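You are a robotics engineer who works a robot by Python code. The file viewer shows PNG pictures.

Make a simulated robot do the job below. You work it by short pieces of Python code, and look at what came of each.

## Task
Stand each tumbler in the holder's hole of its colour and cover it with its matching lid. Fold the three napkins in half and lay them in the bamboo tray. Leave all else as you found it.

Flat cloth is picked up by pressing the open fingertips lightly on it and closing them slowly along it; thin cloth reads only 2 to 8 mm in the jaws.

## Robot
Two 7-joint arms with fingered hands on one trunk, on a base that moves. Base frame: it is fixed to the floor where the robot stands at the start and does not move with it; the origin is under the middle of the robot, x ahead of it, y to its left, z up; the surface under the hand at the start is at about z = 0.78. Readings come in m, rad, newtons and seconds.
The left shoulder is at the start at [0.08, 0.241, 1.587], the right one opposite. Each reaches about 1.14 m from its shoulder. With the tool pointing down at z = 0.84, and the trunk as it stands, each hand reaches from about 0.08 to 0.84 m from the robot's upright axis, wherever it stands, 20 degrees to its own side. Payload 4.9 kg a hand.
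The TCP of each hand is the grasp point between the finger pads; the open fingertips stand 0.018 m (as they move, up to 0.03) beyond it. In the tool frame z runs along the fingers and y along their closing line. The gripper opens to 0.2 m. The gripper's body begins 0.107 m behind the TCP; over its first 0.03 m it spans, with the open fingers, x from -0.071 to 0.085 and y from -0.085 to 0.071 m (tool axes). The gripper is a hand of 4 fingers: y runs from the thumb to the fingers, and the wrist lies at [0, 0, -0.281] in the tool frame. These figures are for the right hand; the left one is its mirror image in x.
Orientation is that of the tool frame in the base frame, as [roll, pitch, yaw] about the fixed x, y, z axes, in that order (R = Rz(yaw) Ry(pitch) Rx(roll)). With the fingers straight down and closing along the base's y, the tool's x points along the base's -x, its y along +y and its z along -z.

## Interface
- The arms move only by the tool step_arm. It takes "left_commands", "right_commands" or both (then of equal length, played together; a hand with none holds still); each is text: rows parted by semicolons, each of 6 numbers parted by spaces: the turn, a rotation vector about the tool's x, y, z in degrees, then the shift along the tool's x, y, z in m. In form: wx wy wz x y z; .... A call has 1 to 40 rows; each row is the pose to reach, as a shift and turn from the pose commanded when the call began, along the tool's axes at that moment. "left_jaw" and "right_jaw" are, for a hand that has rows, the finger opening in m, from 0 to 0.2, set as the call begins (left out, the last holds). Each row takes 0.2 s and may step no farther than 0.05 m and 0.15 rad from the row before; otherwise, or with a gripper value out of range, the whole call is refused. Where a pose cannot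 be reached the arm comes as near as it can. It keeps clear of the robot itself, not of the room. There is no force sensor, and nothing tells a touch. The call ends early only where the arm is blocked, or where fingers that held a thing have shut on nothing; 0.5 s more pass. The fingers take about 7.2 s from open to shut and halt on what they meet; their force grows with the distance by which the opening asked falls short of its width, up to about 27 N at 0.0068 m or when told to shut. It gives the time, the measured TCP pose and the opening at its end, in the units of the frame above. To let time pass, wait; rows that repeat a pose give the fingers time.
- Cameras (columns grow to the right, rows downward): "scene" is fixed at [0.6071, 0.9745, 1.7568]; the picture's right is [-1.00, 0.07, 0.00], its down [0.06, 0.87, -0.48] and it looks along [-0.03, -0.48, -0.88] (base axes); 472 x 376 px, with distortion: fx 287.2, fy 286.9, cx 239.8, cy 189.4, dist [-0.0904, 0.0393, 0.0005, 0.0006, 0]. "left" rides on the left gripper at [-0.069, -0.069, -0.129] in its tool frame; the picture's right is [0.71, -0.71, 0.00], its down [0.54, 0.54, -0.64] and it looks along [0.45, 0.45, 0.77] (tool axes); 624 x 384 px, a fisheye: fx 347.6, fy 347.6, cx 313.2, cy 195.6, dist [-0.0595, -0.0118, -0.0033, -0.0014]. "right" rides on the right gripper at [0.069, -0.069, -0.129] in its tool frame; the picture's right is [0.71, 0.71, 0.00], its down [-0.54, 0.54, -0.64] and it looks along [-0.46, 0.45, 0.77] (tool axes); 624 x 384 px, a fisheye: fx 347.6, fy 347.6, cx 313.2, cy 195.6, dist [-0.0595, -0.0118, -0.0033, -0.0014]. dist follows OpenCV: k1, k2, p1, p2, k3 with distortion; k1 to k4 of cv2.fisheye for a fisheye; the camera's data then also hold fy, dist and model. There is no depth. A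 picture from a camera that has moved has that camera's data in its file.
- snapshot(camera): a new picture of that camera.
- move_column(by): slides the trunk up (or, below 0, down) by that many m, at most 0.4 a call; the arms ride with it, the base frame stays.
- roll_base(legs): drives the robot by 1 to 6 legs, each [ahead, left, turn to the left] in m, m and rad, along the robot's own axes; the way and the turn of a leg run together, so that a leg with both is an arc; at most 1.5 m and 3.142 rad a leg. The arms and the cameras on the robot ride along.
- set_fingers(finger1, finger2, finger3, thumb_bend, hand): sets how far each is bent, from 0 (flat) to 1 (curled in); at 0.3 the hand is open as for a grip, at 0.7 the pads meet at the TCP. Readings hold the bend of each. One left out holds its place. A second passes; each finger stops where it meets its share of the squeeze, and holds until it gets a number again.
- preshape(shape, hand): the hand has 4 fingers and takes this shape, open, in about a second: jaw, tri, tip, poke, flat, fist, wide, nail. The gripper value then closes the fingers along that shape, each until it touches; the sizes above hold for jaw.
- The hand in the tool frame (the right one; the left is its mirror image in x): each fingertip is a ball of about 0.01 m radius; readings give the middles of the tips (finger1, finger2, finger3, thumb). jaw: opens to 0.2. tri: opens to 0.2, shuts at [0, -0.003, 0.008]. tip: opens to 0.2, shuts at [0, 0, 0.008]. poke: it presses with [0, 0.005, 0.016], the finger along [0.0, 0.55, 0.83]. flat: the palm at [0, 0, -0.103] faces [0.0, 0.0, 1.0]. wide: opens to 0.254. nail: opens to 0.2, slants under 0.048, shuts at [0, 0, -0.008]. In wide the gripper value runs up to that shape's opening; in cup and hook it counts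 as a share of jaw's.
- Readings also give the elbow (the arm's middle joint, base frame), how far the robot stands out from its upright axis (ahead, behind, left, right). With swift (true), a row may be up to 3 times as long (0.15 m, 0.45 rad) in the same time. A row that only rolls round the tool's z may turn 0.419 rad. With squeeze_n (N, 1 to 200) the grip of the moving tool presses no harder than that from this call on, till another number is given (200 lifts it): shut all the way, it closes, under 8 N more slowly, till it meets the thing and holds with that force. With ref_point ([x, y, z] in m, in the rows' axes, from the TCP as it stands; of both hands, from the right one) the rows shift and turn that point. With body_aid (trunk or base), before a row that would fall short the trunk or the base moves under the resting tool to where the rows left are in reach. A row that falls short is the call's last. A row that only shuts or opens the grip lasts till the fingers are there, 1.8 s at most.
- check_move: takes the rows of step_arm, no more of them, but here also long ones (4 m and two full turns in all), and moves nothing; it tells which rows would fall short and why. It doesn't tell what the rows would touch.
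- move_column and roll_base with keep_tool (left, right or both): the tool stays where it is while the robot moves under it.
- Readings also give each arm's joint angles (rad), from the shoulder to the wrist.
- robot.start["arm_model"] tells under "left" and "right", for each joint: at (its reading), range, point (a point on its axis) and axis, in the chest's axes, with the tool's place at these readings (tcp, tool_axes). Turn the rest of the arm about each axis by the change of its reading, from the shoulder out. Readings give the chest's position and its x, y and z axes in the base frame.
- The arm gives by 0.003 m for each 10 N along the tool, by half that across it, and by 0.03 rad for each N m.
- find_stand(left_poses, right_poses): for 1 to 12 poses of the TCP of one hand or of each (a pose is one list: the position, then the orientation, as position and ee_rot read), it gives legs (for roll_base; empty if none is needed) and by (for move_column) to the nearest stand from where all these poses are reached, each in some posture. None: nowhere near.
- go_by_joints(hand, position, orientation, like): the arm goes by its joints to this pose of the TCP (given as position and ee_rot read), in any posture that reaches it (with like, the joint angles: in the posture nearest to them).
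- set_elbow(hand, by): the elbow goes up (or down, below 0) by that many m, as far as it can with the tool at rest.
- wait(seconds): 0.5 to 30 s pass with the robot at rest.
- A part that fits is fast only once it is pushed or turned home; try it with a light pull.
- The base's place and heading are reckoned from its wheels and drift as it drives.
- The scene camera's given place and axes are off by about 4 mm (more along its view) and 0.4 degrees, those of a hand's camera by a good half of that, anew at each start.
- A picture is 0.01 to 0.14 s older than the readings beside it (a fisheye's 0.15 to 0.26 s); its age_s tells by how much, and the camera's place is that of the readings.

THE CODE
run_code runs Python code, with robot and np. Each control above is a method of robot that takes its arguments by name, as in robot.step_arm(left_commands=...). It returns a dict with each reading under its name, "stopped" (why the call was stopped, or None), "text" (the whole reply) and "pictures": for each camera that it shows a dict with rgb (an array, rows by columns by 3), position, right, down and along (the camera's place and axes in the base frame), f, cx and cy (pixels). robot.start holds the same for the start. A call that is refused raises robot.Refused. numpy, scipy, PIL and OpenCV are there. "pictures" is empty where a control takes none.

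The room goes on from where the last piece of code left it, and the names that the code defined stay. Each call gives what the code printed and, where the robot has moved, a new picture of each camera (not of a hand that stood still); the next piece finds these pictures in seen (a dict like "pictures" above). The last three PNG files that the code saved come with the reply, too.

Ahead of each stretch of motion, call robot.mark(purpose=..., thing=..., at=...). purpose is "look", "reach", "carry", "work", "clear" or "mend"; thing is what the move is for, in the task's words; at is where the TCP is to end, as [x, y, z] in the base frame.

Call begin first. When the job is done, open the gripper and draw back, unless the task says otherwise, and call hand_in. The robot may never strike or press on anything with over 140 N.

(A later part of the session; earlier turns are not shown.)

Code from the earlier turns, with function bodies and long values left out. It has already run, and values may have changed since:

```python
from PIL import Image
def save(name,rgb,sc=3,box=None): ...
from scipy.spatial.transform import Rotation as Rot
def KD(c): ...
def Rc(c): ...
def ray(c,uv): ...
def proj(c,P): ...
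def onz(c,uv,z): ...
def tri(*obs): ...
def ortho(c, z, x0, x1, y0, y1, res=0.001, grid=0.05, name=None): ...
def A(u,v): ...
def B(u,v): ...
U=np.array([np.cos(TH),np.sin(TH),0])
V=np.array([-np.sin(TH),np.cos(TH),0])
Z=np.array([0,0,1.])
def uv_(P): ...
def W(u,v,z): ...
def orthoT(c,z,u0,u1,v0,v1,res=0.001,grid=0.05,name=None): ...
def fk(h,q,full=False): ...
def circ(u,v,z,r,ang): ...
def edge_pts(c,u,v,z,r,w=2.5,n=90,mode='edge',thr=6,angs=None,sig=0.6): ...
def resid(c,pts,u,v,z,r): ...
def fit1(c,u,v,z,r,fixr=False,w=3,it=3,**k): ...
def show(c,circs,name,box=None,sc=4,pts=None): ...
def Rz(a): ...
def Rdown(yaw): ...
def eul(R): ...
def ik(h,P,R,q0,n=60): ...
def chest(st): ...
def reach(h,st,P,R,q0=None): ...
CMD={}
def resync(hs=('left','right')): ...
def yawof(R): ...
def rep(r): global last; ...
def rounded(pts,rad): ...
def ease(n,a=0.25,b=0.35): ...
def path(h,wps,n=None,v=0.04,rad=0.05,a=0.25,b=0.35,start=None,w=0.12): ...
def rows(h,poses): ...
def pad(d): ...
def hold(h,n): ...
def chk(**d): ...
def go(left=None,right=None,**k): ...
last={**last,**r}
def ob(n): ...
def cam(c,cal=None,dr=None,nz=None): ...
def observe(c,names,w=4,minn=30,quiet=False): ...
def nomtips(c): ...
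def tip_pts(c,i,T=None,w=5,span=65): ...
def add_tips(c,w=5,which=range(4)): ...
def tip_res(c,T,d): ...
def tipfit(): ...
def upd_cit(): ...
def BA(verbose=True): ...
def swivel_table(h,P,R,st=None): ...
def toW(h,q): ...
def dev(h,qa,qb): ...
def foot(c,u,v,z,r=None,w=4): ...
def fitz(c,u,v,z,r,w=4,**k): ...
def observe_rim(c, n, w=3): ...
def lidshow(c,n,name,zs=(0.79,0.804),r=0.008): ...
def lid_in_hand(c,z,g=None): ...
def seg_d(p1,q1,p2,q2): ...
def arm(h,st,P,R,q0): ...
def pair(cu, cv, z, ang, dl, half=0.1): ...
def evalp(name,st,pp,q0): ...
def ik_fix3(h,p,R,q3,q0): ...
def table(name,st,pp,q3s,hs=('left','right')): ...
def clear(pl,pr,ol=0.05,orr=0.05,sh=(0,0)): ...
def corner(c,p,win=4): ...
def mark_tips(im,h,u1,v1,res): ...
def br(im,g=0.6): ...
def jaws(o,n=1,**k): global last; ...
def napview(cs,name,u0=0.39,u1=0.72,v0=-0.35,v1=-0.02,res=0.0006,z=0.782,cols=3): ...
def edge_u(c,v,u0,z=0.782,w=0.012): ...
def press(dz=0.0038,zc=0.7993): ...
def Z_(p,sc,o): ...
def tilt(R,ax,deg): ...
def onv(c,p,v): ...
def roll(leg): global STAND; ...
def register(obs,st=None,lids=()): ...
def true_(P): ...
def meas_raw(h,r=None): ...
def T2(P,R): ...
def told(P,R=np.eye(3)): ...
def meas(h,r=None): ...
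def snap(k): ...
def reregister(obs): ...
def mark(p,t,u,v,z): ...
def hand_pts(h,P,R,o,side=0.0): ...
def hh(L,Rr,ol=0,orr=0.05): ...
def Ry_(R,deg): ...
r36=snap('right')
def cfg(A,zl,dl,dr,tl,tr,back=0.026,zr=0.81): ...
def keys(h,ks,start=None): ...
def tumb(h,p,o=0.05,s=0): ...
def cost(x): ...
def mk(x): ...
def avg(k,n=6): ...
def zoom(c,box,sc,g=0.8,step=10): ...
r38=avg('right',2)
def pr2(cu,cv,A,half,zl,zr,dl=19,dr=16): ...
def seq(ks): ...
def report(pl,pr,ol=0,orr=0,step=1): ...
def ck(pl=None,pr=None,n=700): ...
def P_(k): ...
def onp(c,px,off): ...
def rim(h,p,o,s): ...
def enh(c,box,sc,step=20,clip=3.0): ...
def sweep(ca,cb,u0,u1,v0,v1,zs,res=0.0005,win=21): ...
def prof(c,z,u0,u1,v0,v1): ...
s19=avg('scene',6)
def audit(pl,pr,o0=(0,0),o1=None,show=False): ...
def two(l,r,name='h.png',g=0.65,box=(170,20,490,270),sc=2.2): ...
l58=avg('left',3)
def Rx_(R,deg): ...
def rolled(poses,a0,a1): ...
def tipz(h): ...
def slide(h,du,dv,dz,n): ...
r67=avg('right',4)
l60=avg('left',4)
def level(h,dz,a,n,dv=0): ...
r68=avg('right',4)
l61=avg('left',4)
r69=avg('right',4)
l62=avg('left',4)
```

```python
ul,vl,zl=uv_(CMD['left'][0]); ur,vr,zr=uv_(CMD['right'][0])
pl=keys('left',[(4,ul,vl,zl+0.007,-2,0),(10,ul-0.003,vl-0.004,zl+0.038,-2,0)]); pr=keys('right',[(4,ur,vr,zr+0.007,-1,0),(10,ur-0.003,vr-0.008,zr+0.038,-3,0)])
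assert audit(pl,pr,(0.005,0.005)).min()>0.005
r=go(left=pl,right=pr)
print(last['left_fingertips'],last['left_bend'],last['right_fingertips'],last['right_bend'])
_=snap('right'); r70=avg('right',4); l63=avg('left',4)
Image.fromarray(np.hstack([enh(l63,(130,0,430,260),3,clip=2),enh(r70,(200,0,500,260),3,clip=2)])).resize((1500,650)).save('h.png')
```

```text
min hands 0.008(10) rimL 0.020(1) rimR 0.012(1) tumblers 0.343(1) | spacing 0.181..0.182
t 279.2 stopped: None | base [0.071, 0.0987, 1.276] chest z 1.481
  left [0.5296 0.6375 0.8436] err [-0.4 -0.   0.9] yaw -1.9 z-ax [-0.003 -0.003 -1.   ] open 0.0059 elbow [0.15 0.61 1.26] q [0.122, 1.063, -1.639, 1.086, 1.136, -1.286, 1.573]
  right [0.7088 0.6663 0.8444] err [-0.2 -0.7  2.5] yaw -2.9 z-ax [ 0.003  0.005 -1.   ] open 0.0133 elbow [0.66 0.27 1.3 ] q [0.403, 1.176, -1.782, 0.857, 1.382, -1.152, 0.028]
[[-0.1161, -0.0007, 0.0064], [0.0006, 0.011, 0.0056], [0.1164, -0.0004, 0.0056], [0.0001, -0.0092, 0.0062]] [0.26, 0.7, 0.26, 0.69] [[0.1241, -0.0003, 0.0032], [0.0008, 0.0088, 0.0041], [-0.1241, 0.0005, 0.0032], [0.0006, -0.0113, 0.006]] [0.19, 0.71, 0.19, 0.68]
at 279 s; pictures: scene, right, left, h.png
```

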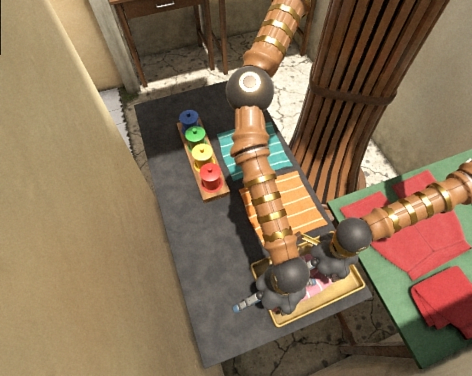

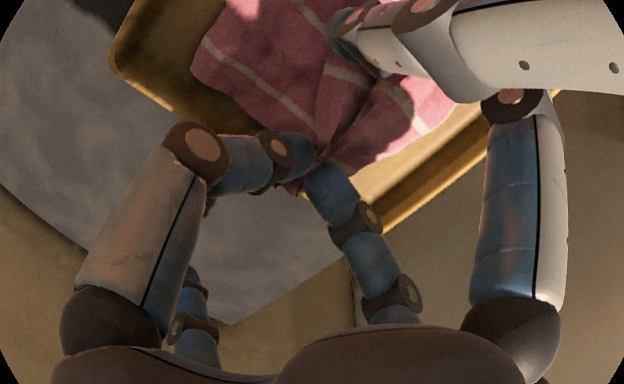

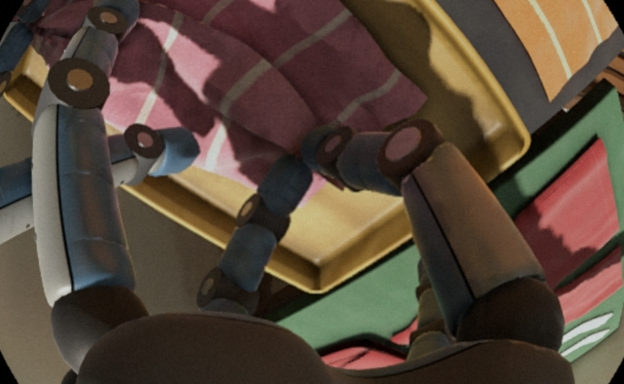

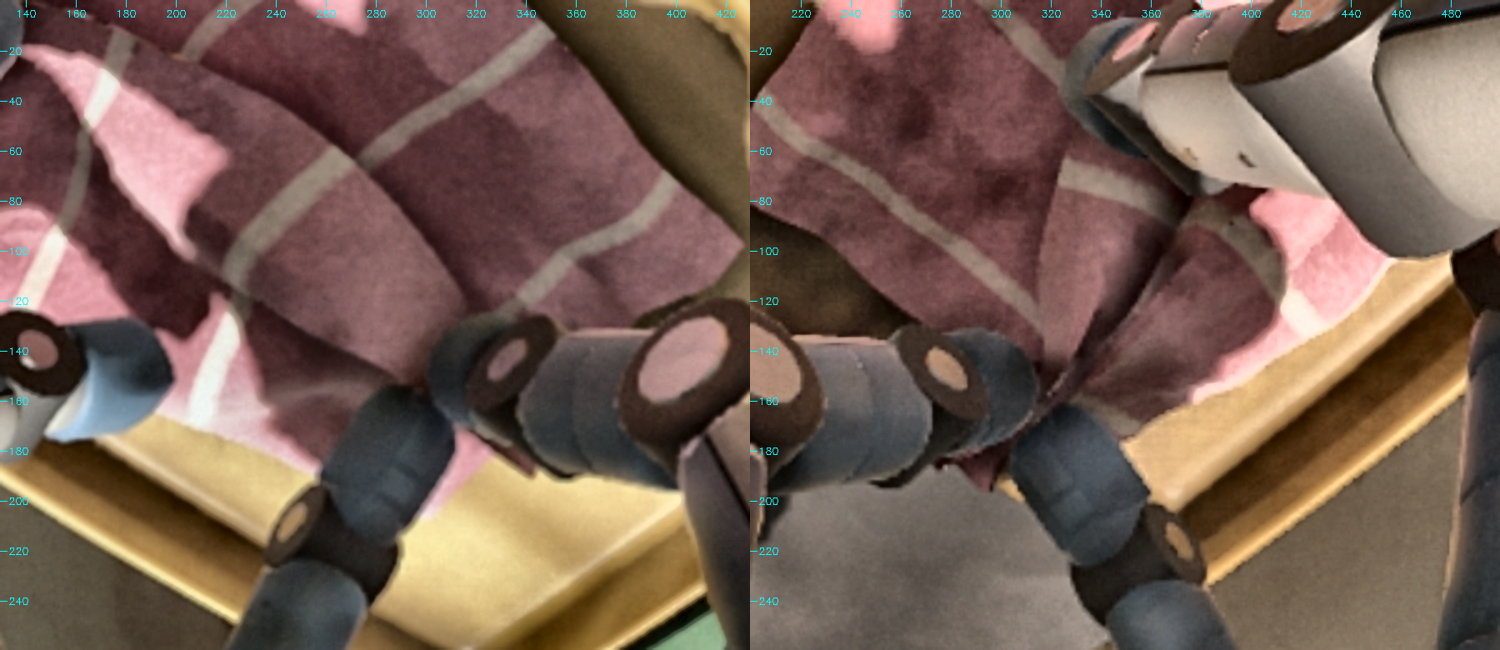

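```python
pl=keys('left',[(4,0.522,0.632,0.854,-7,0),(9,0.514,0.621,0.842,-13,0)]); pr=keys('right',[(4,0.707,0.648,0.853,-8,0),(9,0.705,0.626,0.84,-13,0)])
assert audit(pl,pr,(0.002,0.002),show=True).min()>0.005
mark('work','pink napkin',0.705,0.626,0.813)
r=go(left=pl,right=pr)
print(last['left_fingertips'],last['left_bend'],last['right_fingertips'],last['right_bend'])
_=snap('right'); r71=avg('right',4); l64=avg('left',4); s32=avg('scene',4)
napview([l64,r71,s32],'s.png',0.43,0.76,0.53,0.76,0.0005,0.789,3)
Image.fromarray(np.hstack([enh(l64,(130,0,430,260),3,clip=2),enh(r71,(200,0,500,260),3,clip=2)])).resize((1500,650)).save('h.png')
```

```text
[[0.009 0.016 0.025 0.344 0.182]
 [0.01  0.021 0.028 0.343 0.183]
 [0.011 0.025 0.031 0.338 0.184]
 [0.012 0.027 0.032 0.333 0.186]
 [0.013 0.027 0.031 0.328 0.187]
 [0.013 0.025 0.029 0.323 0.188]
 [0.013 0.022 0.027 0.318 0.19 ]
 [0.012 0.02  0.025 0.315 0.191]
 [0.012 0.019 0.024 0.313 0.191]]
min hands 0.009(1) rimL 0.016(1) rimR 0.024(9) tumblers 0.313(9) | spacing 0.182..0.191
t 282.1 stopped: None | base [0.071, 0.0987, 1.276] chest z 1.4816
  left [0.5138 0.6204 0.8429] err [-0.2 -0.6  0.9] yaw -12.7 z-ax [-0.002  0.004 -1.   ] open 0.0059 elbow [0.13 0.62 1.26] q [0.171, 1.056, -1.681, 1.187, 1.11, -1.293, 1.45]
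  right [0.705  0.6263 0.8419] err [0.  0.3 1.9] yaw -13.0 z-ax [-0.     0.007 -1.   ] open 0.0133 elbow [0.69 0.23 1.3 ] q [0.529, 1.176, -1.831, 1.049, 1.328, -1.152, 0.29]
[[-0.1161, -0.0007, 0.0064], [0.0006, 0.011, 0.0056], [0.1164, -0.0004, 0.0056], [0.0001, -0.0092, 0.0062]] [0.26, 0.7, 0.26, 0.69] [[0.1241, -0.0003, 0.0032], [0.0008, 0.0088, 0.0041], [-0.1241, 0.0005, 0.0032], [0.0006, -0.0113, 0.006]] [0.19, 0.71, 0.19, 0.68]
at 282 s; pictures: scene, right, left, s.png, h.png
```

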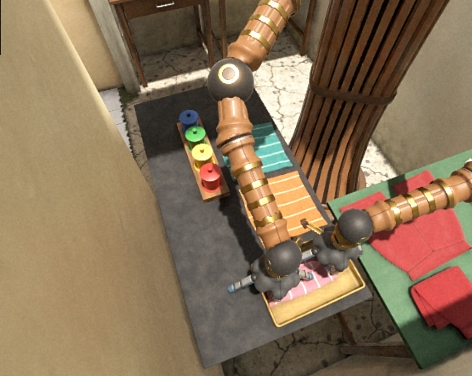

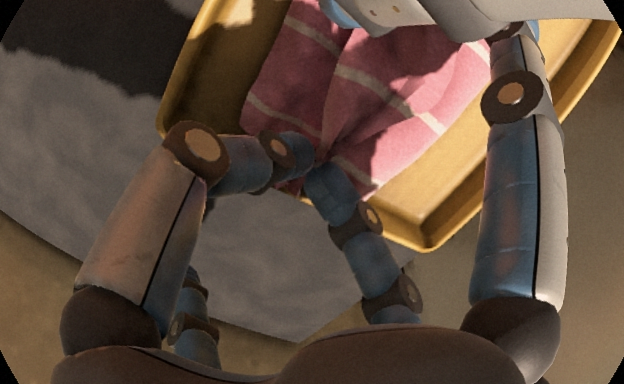

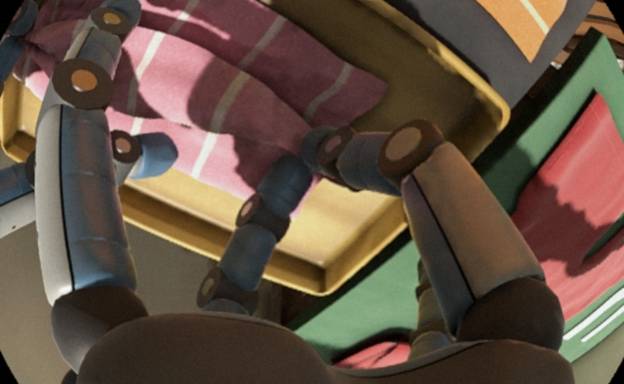

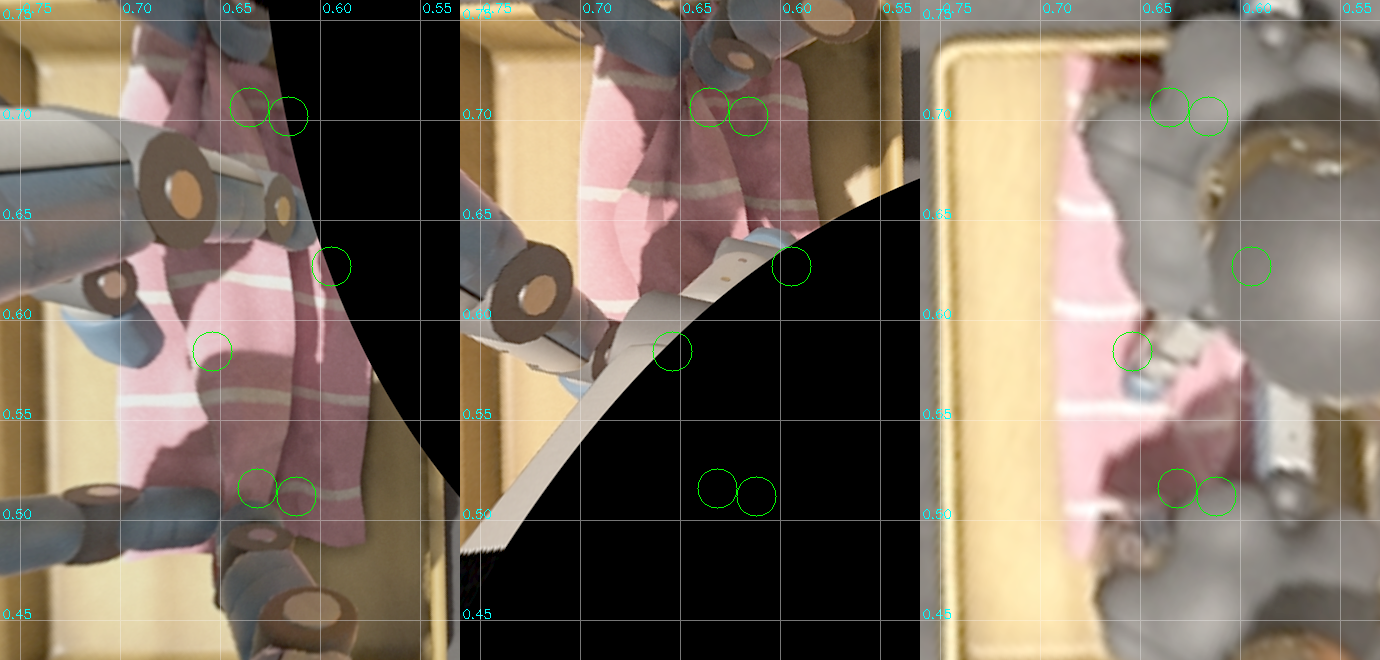

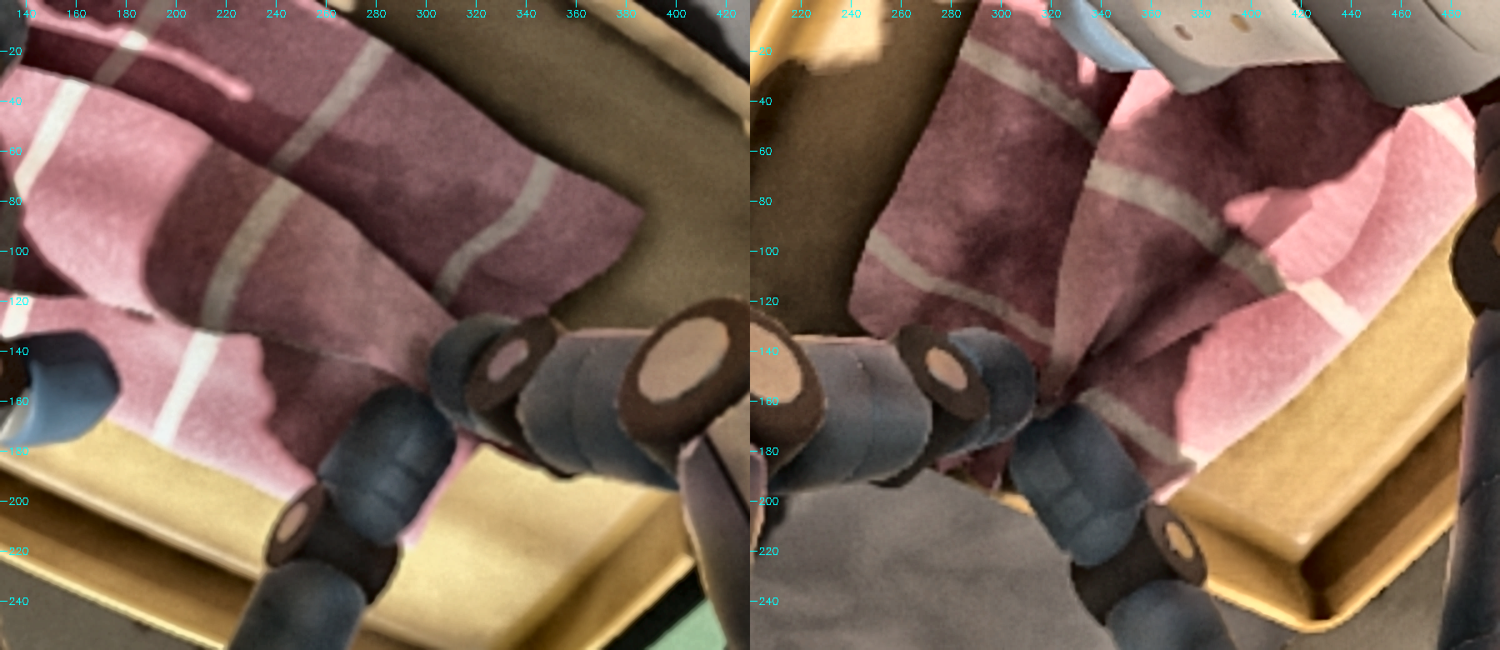

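```python
pl=keys('left',[(6,0.5135,0.619,0.8085,-12,0)]); pr=keys('right',[(6,0.705,0.625,0.8075,-13,0)])
assert audit(pl,pr,(0.002,0.002)).min()>0.005
plB=keys('left',[(5,0.5115,0.6085,0.8078,-11,0),(7,0.511,0.608,0.814,-11,0),(11,0.508,0.606,0.85,-11,0)],pl[-1]); prB=keys('right',[(5,0.703,0.6135,0.8068,-12,0),(7,0.703,0.613,0.813,-12,0),(11,0.703,0.611,0.85,-12,0)],pr[-1])
assert audit(plB,prB,(0.002,0.002),(0.03,0.034)).min()>0.002
r=go(left=pl,right=pr)
mark('clear','pink napkin',0.703,0.611,0.85)
r=go(left=plB,right=prB,left_jaw=0.03,right_jaw=0.034)
_=snap('right'); r72=avg('right',4); l65=avg('left',4); s33=avg('scene',4)
napview([l65,r72,s33],'s.png',0.43,0.76,0.53,0.76,0.0005,0.789,3)
Image.fromarray(np.hstack([enh(l65,(130,0,430,260),3,clip=2),enh(r72,(200,0,500,260),3,clip=2)])).resize((1500,650)).save('h.png')
```

```text
min hands 0.012(1) rimL 0.005(6) rimR 0.014(6) tumblers 0.312(6) | spacing 0.191..0.192
min hands 0.013(1) rimL 0.005(1) rimR 0.012(5) tumblers 0.292(11) | spacing 0.191..0.195
t 283.9 stopped: None | base [0.071, 0.0987, 1.276] chest z 1.4799
  left [0.5131 0.6188 0.8096] err [-0.4 -0.2  1.1] yaw -12.3 z-ax [ 0.003 -0.    -1.   ] open 0.0059 elbow [0.14 0.61 1.24] q [0.148, 1.026, -1.695, 1.121, 1.108, -1.237, 1.431]
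  right [0.7049 0.6255 0.8094] err [-0.1  0.5  1.9] yaw -12.9 z-ax [-0.     0.007 -1.   ] open 0.0133 elbow [0.67 0.24 1.28] q [0.499, 1.131, -1.824, 0.969, 1.316, -1.117, 0.251]
t 286.6 stopped: None | base [0.071, 0.0987, 1.276] chest z 1.4808
  left [0.5078 0.6056 0.8506] err [-0.2 -0.4  0.6] yaw -11.2 z-ax [ 0.002 -0.002 -1.   ] open 0.0282 elbow [0.12 0.62 1.26] q [0.197, 1.059, -1.695, 1.26, 1.103, -1.311, 1.52]
  right [0.7031 0.6106 0.8518] err [ 0.1 -0.4  1.8] yaw -11.9 z-ax [ 0.006  0.005 -1.   ] open 0.0333 elbow [0.7  0.21 1.3 ] q [0.583, 1.189, -1.841, 1.145, 1.299, -1.173, 0.319]
at 287 s; pictures: scene, right, left, s.png, h.png
```

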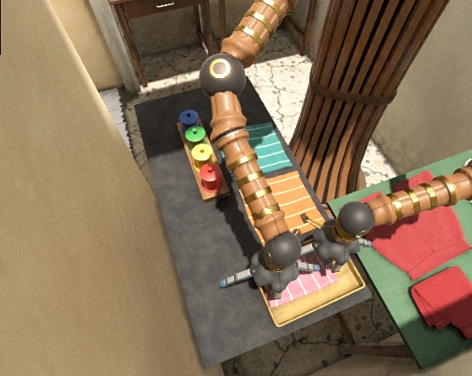

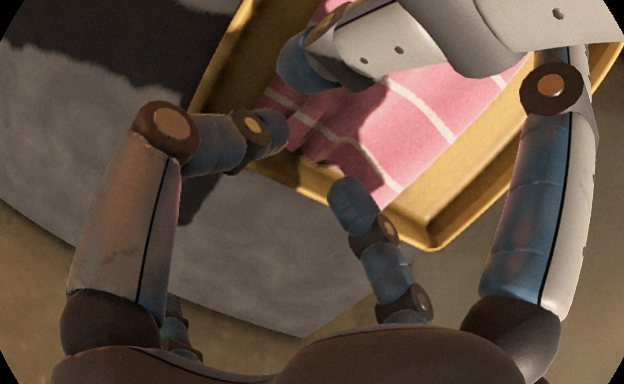

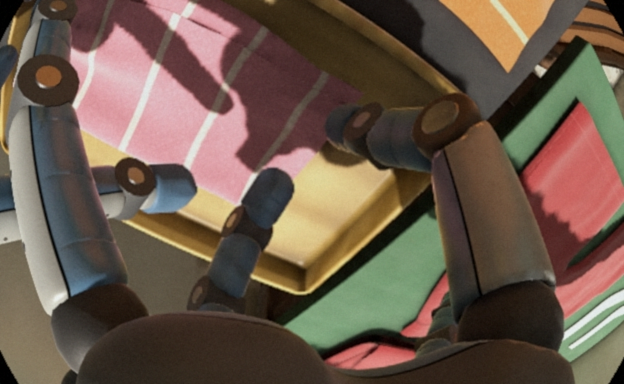

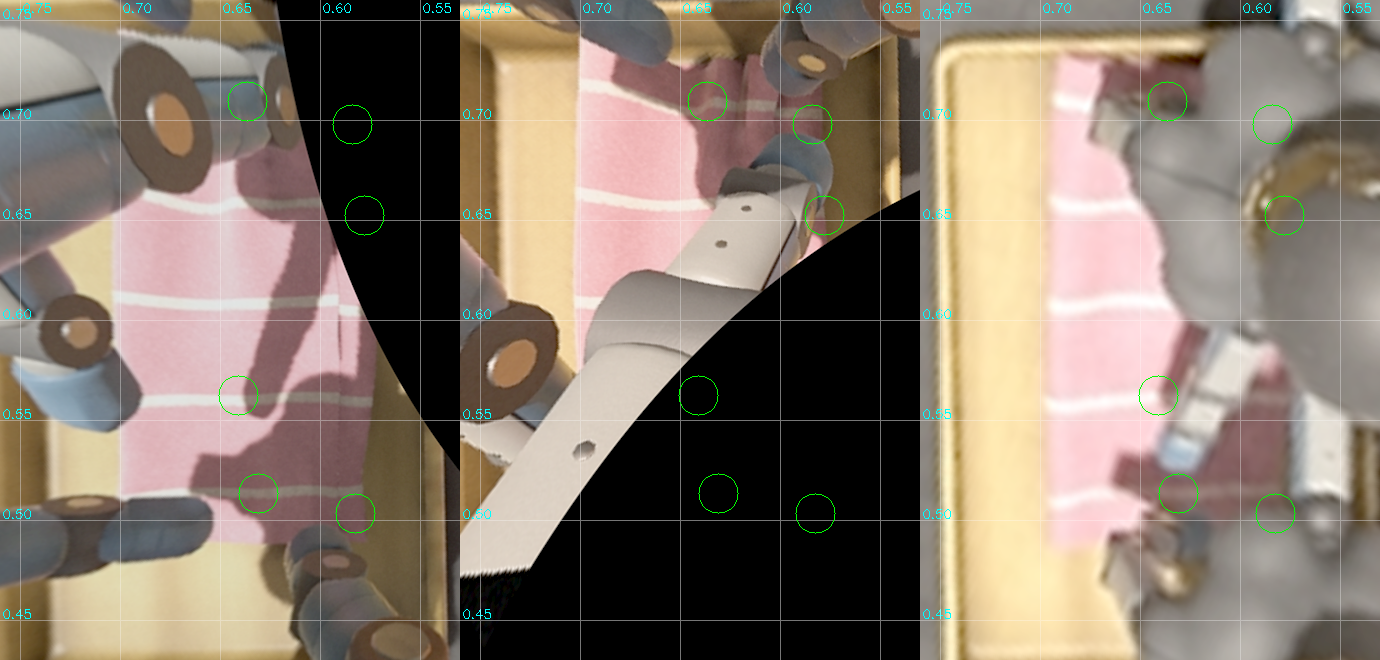

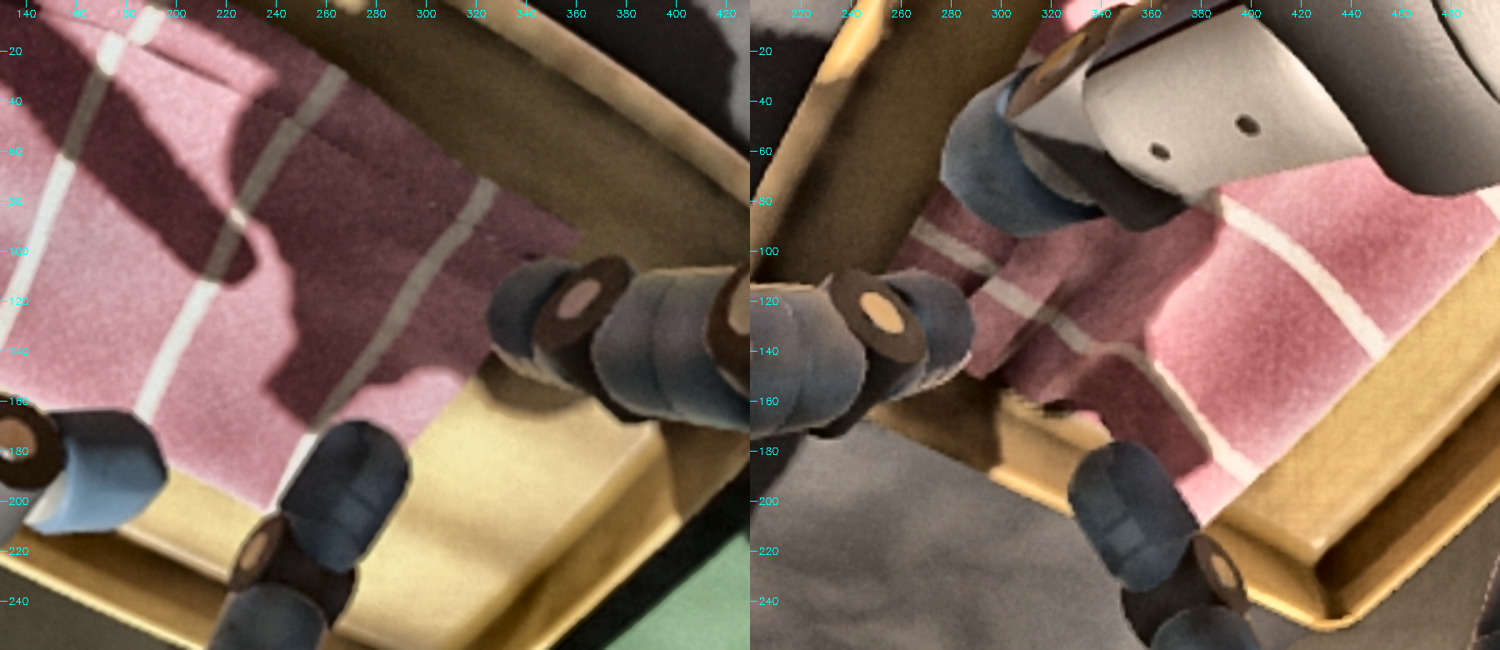

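```python
ims=[br(orthoT(cam(c),0.7817,0.39,0.71,0.23,0.53,0.0006,0.025),0.8) for c in(l58,r38,s19)]
Image.fromarray(np.hstack(ims)).save('s.png')
def stripes(c,u,v0,v1,z=0.7817,du=0.004):
    im=orthoT(cam(c),z,u-du,u+du,v0,v1,0.0005,0).astype(float).mean(0); b=im[:,2]/(im.sum(1)+1); vs=v1-0.0005*np.arange(len(b))
    from scipy.signal import find_peaks
    pk,_=find_peaks(b,prominence=0.04,width=(5,22)); return np.round(vs[pk],4)
for nm,c,us in(('l58',l58,(0.43,0.449,0.47,0.5)),('r38',r38,(0.60,0.625,0.645,0.66)),('r36',r36,(0.60,0.625,0.645,0.66))):
    for u in us: print(nm,u,stripes(c,u,0.26,0.50))
```

```text
l58 0.43 [0.4225 0.372  0.3335 0.3235 0.2735]
l58 0.449 [0.422  0.3735 0.3225]
l58 0.47 [0.4715 0.423  0.3735 0.325 ]
l58 0.5 [0.471  0.423  0.3745]
r38 0.6 [0.472  0.371  0.32   0.2705]
r38 0.625 [0.4235 0.372  0.3225]
r38 0.645 [0.425  0.3745 0.325  0.274 ]
r38 0.66 [0.427  0.376  0.3265 0.276 ]
r36 0.6 [0.471  0.42   0.3705 0.32   0.2695]
r36 0.625 [0.472 0.422 0.371 0.322 0.273]
r36 0.645 [0.473  0.424  0.3735 0.3245 0.2745]
r36 0.66 [0.475 0.426 0.375 0.326]
at 287 s; pictures: s.png
```

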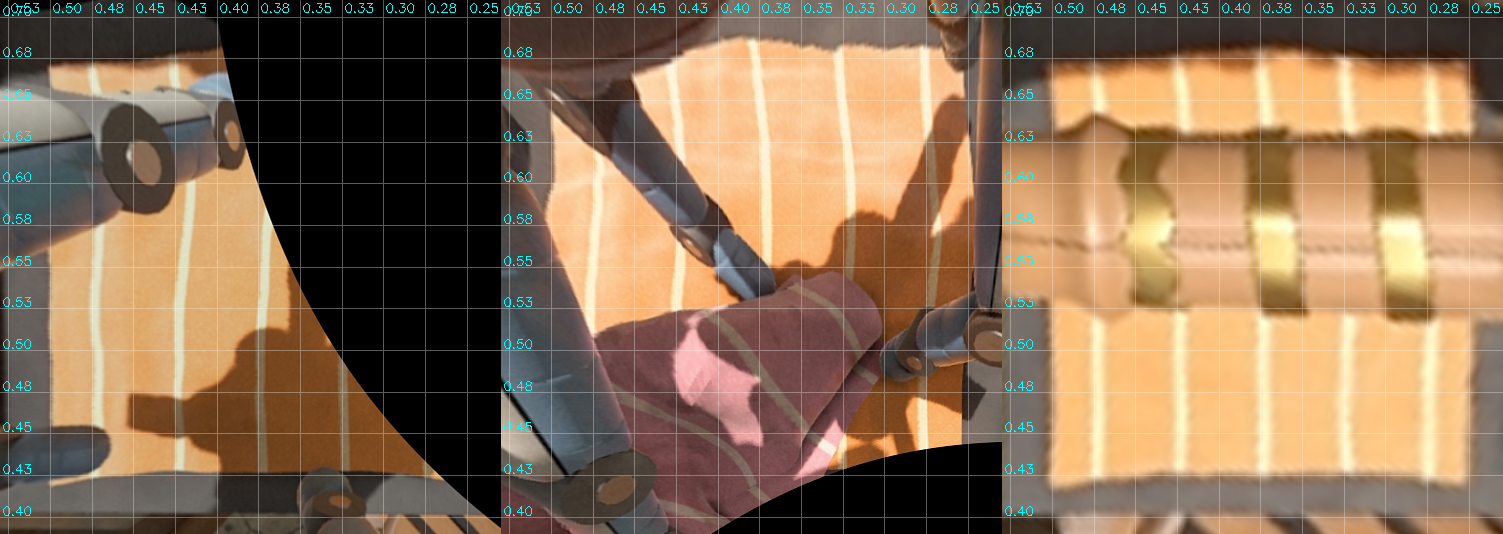

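```python
def retilt(h,zu,zv):
    P,_=meas(h); R=CMD[h][1]; z=zu*U+zv*V-Z; z/=np.linalg.norm(z); Q=Rot.from_rotvec(np.cross(R[:,2],z)).as_matrix(); CMD[h]=(P,Q@R)
retilt('right',0.003,0.0063); retilt('left',-0.001,0.001)
pl=keys('left',[(4,0.492,0.545,0.862,-11.5,0),(9,0.46,0.40,0.845,-11.5,0),(14,0.457,0.377,0.8035,-11.5,0)]); pr=keys('right',[(4,0.688,0.549,0.862,-11.5,0),(9,0.656,0.402,0.845,-11.5,0),(14,0.653,0.379,0.8035,-11.5,0)])
assert audit(pl,pr,(0.03,0.034),(0.072,0.072)).min()>0.008; ck(pl,pr)
mark('reach','orange napkin',0.653,0.379,0.80)
r=go(left=pl,right=pr,left_jaw=0.072,right_jaw=0.072); print('level finger/thumb',tipz('left'),tipz('right'))
_=snap('right'); r73=avg('right',3); l66=avg('left',3); s34=avg('scene',8)
napview([l66,r73],'s.png',0.39,0.71,0.23,0.53,0.0005,0.7817,2); Image.fromarray(enh(s34,(245,235,365,335),11,10,clip=2)).save('t.png')
```

```text
min hands 0.013(11) rimL 0.026(2) rimR 0.027(2) tumblers 0.099(14) | spacing 0.195..0.196
check: every row is in reach
t 289.7 stopped: None | base [0.071, 0.0987, 1.276] chest z 1.4804
  left [0.4572 0.3772 0.8035] err [0.2 0.2 0. ] yaw -11.7 z-ax [ 0.002  0.001 -1.   ] open 0.0706 elbow [0.12 0.58 1.2 ] q [0.147, 0.909, -1.852, 1.593, 0.88, -1.361, 1.976]
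  right [0.6527 0.3795 0.8032] err [-0.3  0.5 -0.3] yaw -11.5 z-ax [ 0.002  0.    -1.   ] open 0.0719 elbow [0.74 0.01 1.29] q [1.072, 1.18, -2.164, 1.749, 1.016, -1.115, 0.572]
level finger/thumb [0.8036 0.8034] [0.8032 0.8032]
at 290 s; pictures: scene, right, left, s.png, t.png
```

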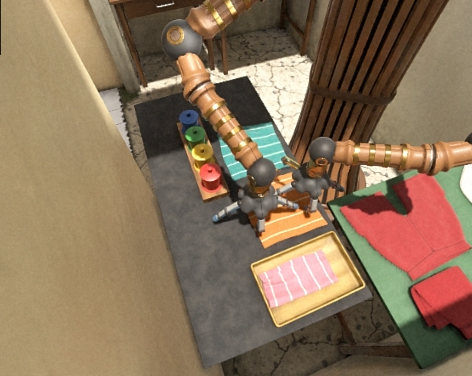

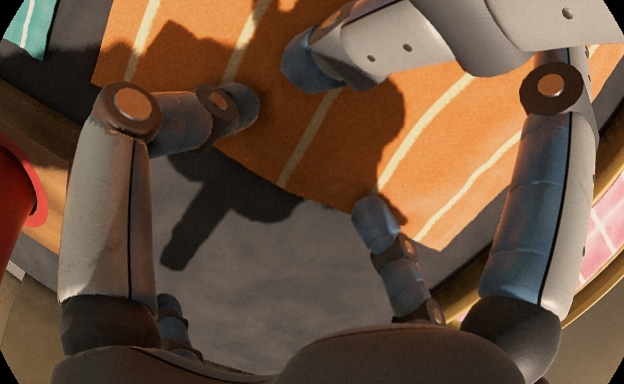

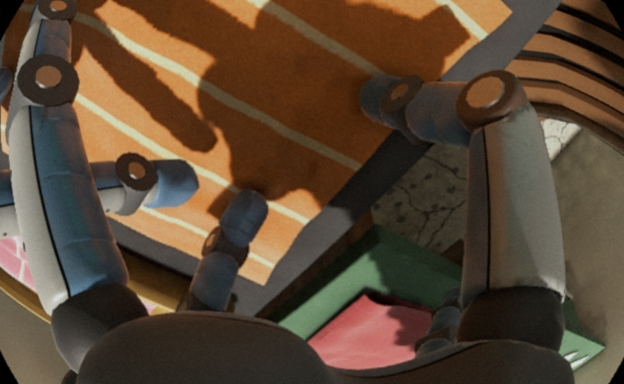

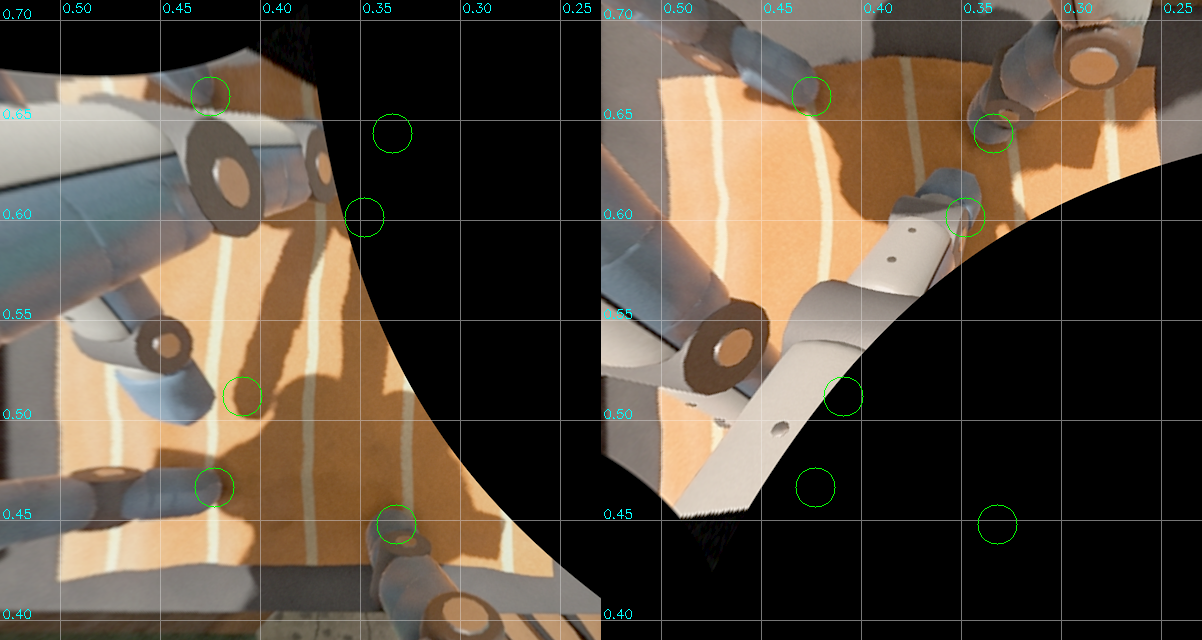

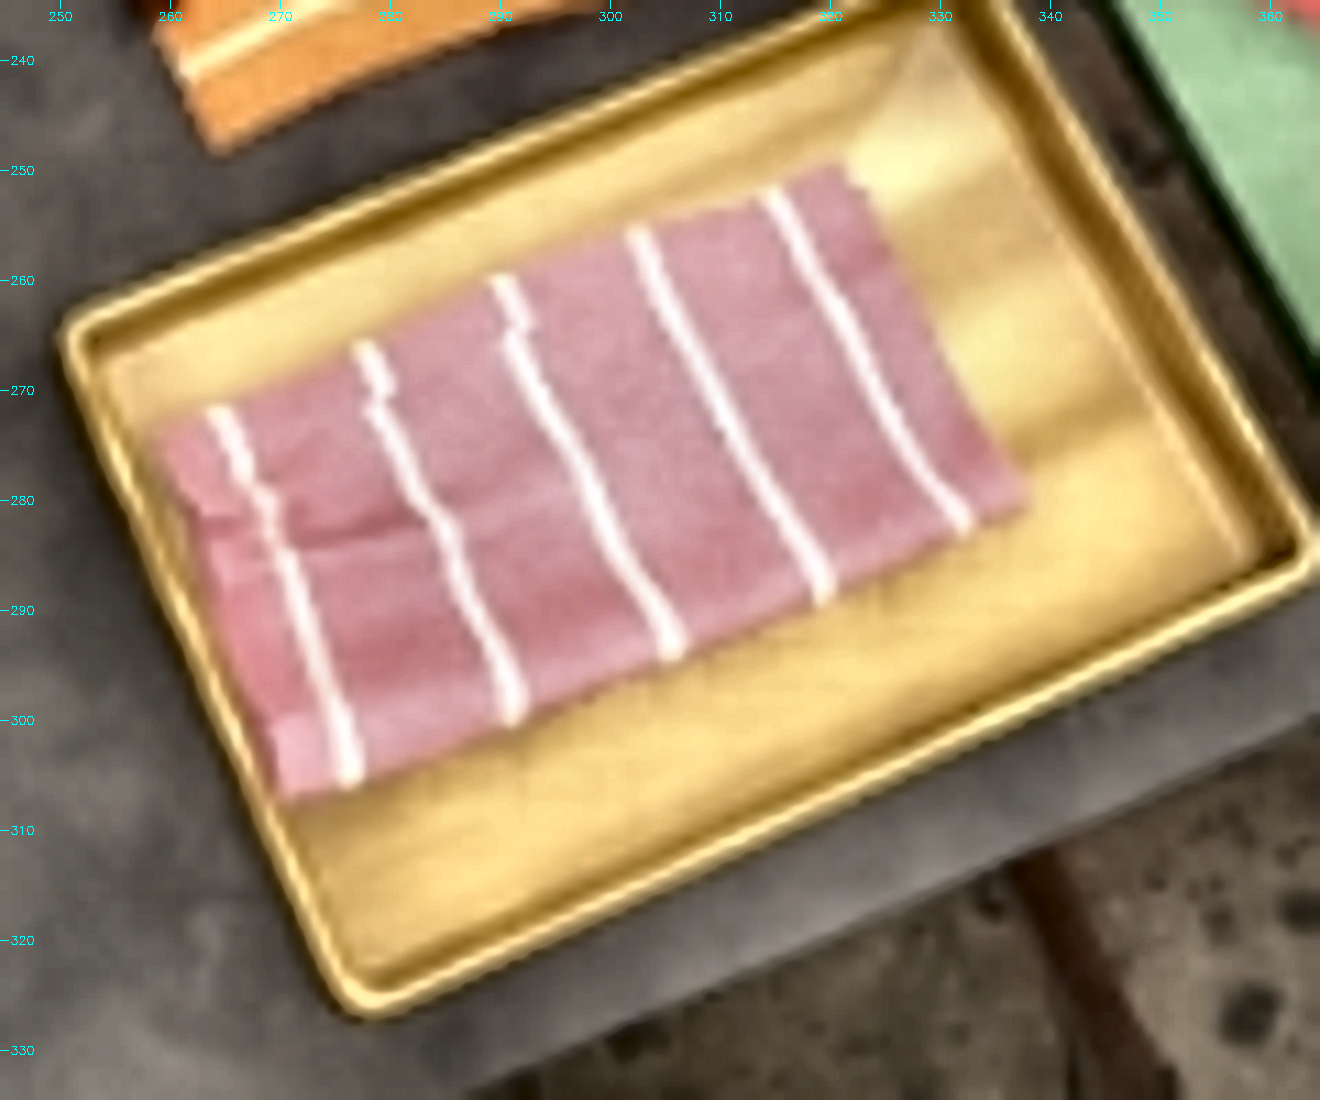

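```python
pl=keys('left',[(3,0.4565,0.377,0.7989,-12,0)]); pr=keys('right',[(3,0.649,0.3785,0.7991,-12,0)])
assert audit(pl,pr,(0.072,0.072)).min()>0.008
r=go(left=pl,right=pr); print('level finger/thumb',tipz('left'),tipz('right')); print(last['left_fingertips'],last['right_fingertips'])
```

```text
min hands 0.013(1) rimL 0.082(3) rimR 0.081(3) tumblers 0.096(3) | spacing 0.193..0.195
t 290.7 stopped: None | base [0.071, 0.0987, 1.276] chest z 1.4805
  left [0.4564 0.3765 0.7995] err [-0.1 -0.5  0.6] yaw -12.1 z-ax [-0. -0. -1.] open 0.0707 elbow [0.12 0.57 1.2 ] q [0.147, 0.906, -1.855, 1.585, 0.88, -1.354, 1.963]
  right [0.6493 0.3785 0.8   ] err [ 0.3 -0.   0.9] yaw -12.0 z-ax [ 0.002 -0.    -1.   ] open 0.0723 elbow [0.74 0.01 1.28] q [1.073, 1.171, -2.168, 1.751, 1.005, -1.115, 0.586]
level finger/thumb [0.7995 0.7995] [0.8 0.8]
[[-0.147, 0.0005, -0.0139], [0.0002, 0.0465, 0.0074], [0.1454, 0.0004, -0.0122], [-0.0001, -0.0448, 0.0079]] [[0.1438, 0.0007, -0.0119], [0.0, 0.0463, 0.0082], [-0.1464, 0.0002, -0.0136], [0.0004, -0.0466, 0.007]]
at 291 s; pictures: scene, right, left
```

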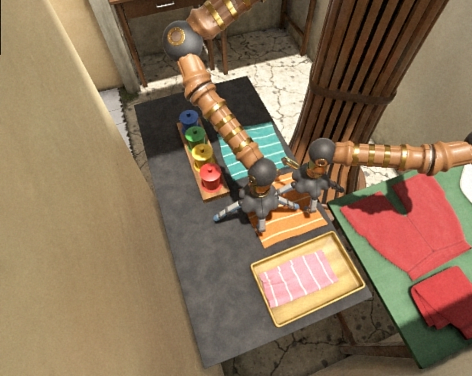

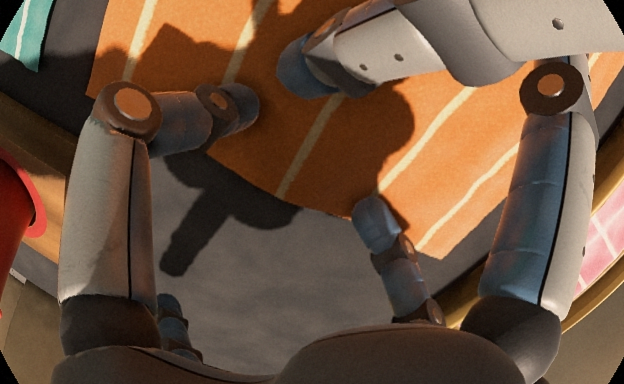

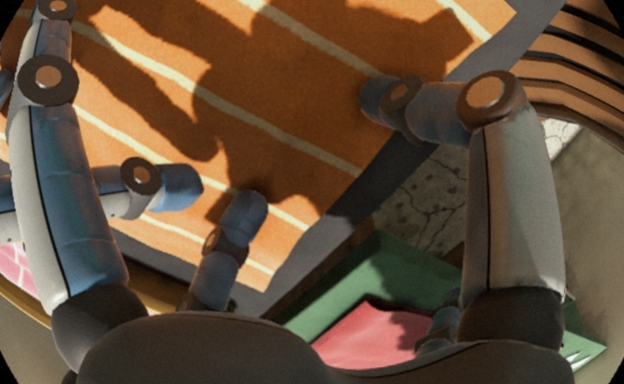

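```python
mark('work','orange napkin',0.649,0.3785,0.80)
r=go(left=level('left',0.0003,0,1)*1+level('left',0.0003,0,1)*0,right=level('right',0.0007,0,1),left_jaw=0.034,right_jaw=0.034,squeeze_n=6)
print('level finger/thumb',tipz('left'),tipz('right')); print(last['left_fingertips'],last['left_bend'],last['right_fingertips'],last['right_bend'])
_=snap('right'); r74=avg('right',3); l67=avg('left',3)
napview([l67,r74],'s.png',0.39,0.71,0.23,0.53,0.0005,0.7817,2); two(l67,r74,box=(120,0,520,300),sc=1.8)
```

```text
t 292.6 stopped: None | base [0.071, 0.0987, 1.276] chest z 1.4804
  left [0.4564 0.3765 0.7991] err [-0.1 -0.5 -0.1] yaw -12.2 z-ax [-0. -0. -1.] open 0.0353 elbow [0.12 0.57 1.2 ] q [0.145, 0.906, -1.855, 1.585, 0.878, -1.354, 1.963]
  right [0.6492 0.3784 0.7998] err [ 0.2 -0.1 -0. ] yaw -12.0 z-ax [ 0.002 -0.    -1.   ] open 0.0332 elbow [0.74 0.01 1.28] q [1.073, 1.171, -2.168, 1.749, 1.007, -1.115, 0.585]
level finger/thumb [0.7991 0.7991] [0.7998 0.7998]
[[-0.1189, -0.0001, 0.0039], [-0.0003, 0.0199, 0.0048], [0.1287, 0.001, -0.0002], [0.0002, -0.0232, 0.0062]] [0.24, 0.67, 0.16, 0.63] [[0.1445, 0.0004, -0.0108], [-0.0006, 0.0265, 0.0081], [-0.1443, -0.0001, -0.0111], [0.0001, -0.0264, 0.0077]] [0.0, 0.64, 0.0, 0.63]
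at 293 s; pictures: scene, right, left, s.png, h.png
```

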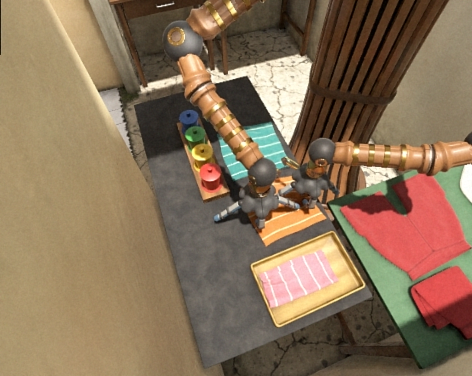

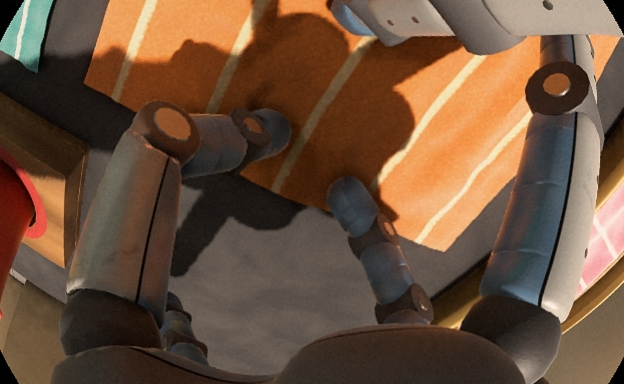

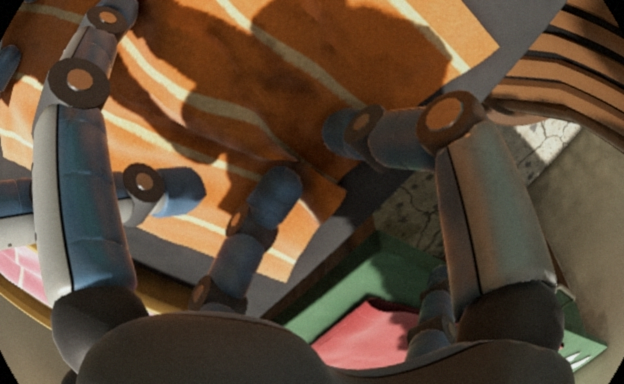

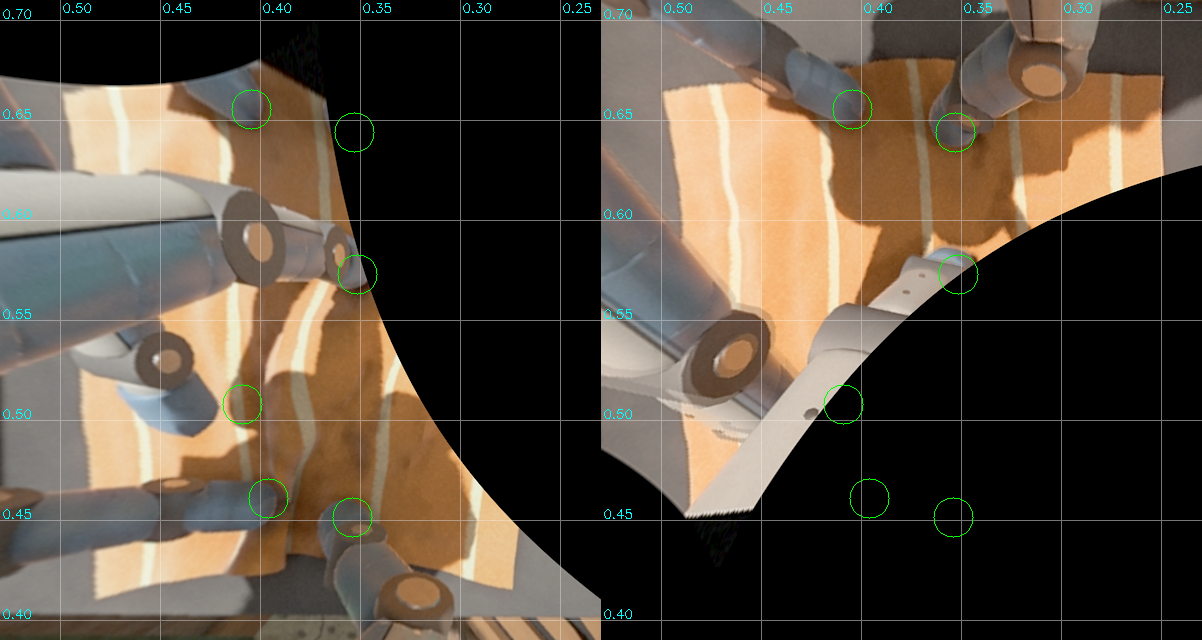

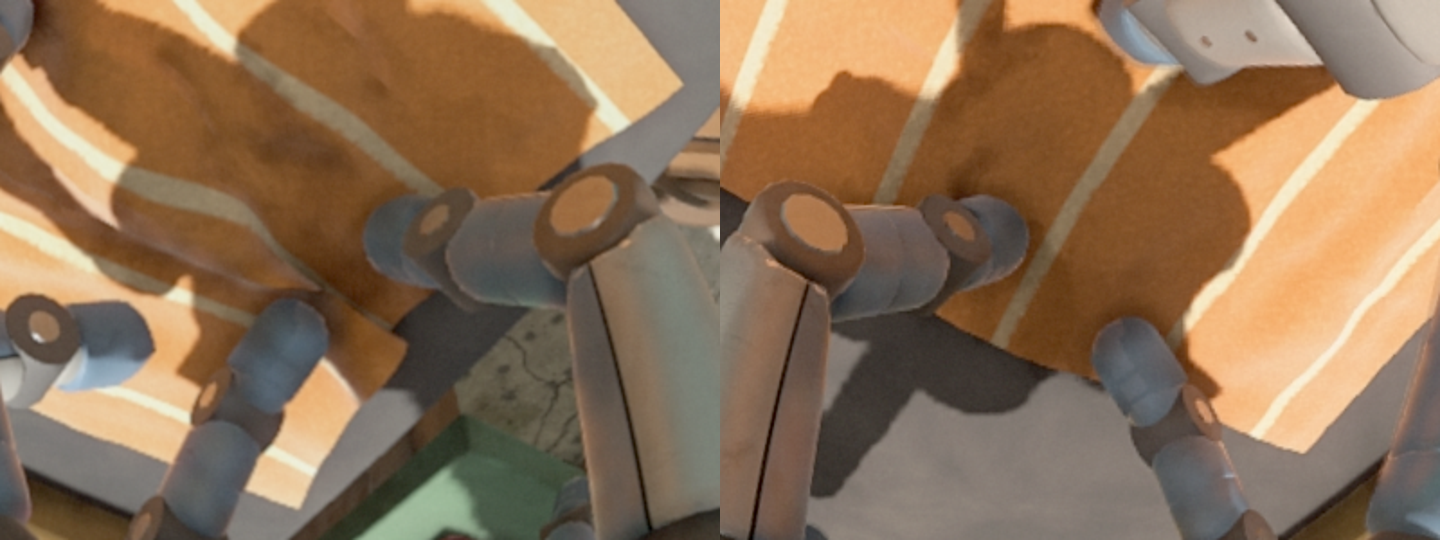

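```python
pr=keys('right',[(2,0.648,0.377,0.8025,-12,0),(6,0.647,0.3755,0.8025,-12,0),(8,0.647,0.3755,0.7990,-12,0)])
assert audit(None,pr,(0.035,0.034),(0.035,0.072)).min()>0.008
r=go(right=pr,right_jaw=0.072); print('level finger/thumb',tipz('right'))
r=go(right=level('right',0.0,0,1),right_jaw=0.034,squeeze_n=6)
print('level finger/thumb',tipz('left'),tipz('right')); print(last['left_fingertips'],last['left_bend'],last['right_fingertips'],last['right_bend'])
_=snap('right'); r75=avg('right',3); l68=avg('left',3)
napview([l68,r75],'s.png',0.39,0.71,0.23,0.53,0.0005,0.7817,2); two(l68,r75,box=(120,0,520,300),sc=1.8)
```

```text
min hands 0.010(6) rimL 0.090(1) rimR 0.084(8) tumblers 0.093(6) | spacing 0.191..0.192
t 294.9 stopped: None | base [0.071, 0.0987, 1.276] chest z 1.4805
  left [0.4563 0.3766 0.7992] err [-0.2 -0.4  0. ] yaw -12.2 z-ax [-0. -0. -1.] open 0.0297 elbow [0.12 0.57 1.2 ] q [0.145, 0.906, -1.855, 1.585, 0.878, -1.354, 1.963]
  right [0.6475 0.3758 0.7997] err [0.5 0.3 0.7] yaw -11.9 z-ax [ 0.002 -0.001 -1.   ] open 0.0727 elbow [0.74 0.01 1.28] q [1.079, 1.169, -2.171, 1.758, 1.0, -1.115, 0.59]
level finger/thumb [0.7997 0.7997]
t 296.8 stopped: None | base [0.071, 0.0987, 1.276] chest z 1.4804
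  left [0.4564 0.3765 0.7991] err [-0.1 -0.5 -0.1] yaw -12.2 z-ax [-0. -0. -1.] open 0.0296 elbow [0.12 0.57 1.2 ] q [0.145, 0.906, -1.855, 1.585, 0.878, -1.354, 1.963]
  right [0.6469 0.3753 0.7994] err [-0.1 -0.2  0.4] yaw -12.0 z-ax [ 0.002 -0.    -1.   ] open 0.0345 elbow [0.74 0.01 1.28] q [1.079, 1.169, -2.173, 1.758, 1.0, -1.117, 0.59]
level finger/thumb [0.7991 0.7991] [0.7994 0.7994]
[[-0.1441, 0.0003, -0.011], [-0.0003, 0.0237, 0.0065], [0.139, 0.0005, -0.0071], [-0.0001, -0.0236, 0.0079]] [0.0, 0.65, 0.0, 0.64] [[0.1427, 0.0008, -0.0096], [0.0003, 0.0237, 0.0058], [-0.1407, 0.0006, -0.0084], [0.0006, -0.0231, 0.0067]] [0.0, 0.65, 0.0, 0.64]
at 297 s; pictures: scene, right, s.png, h.png
```

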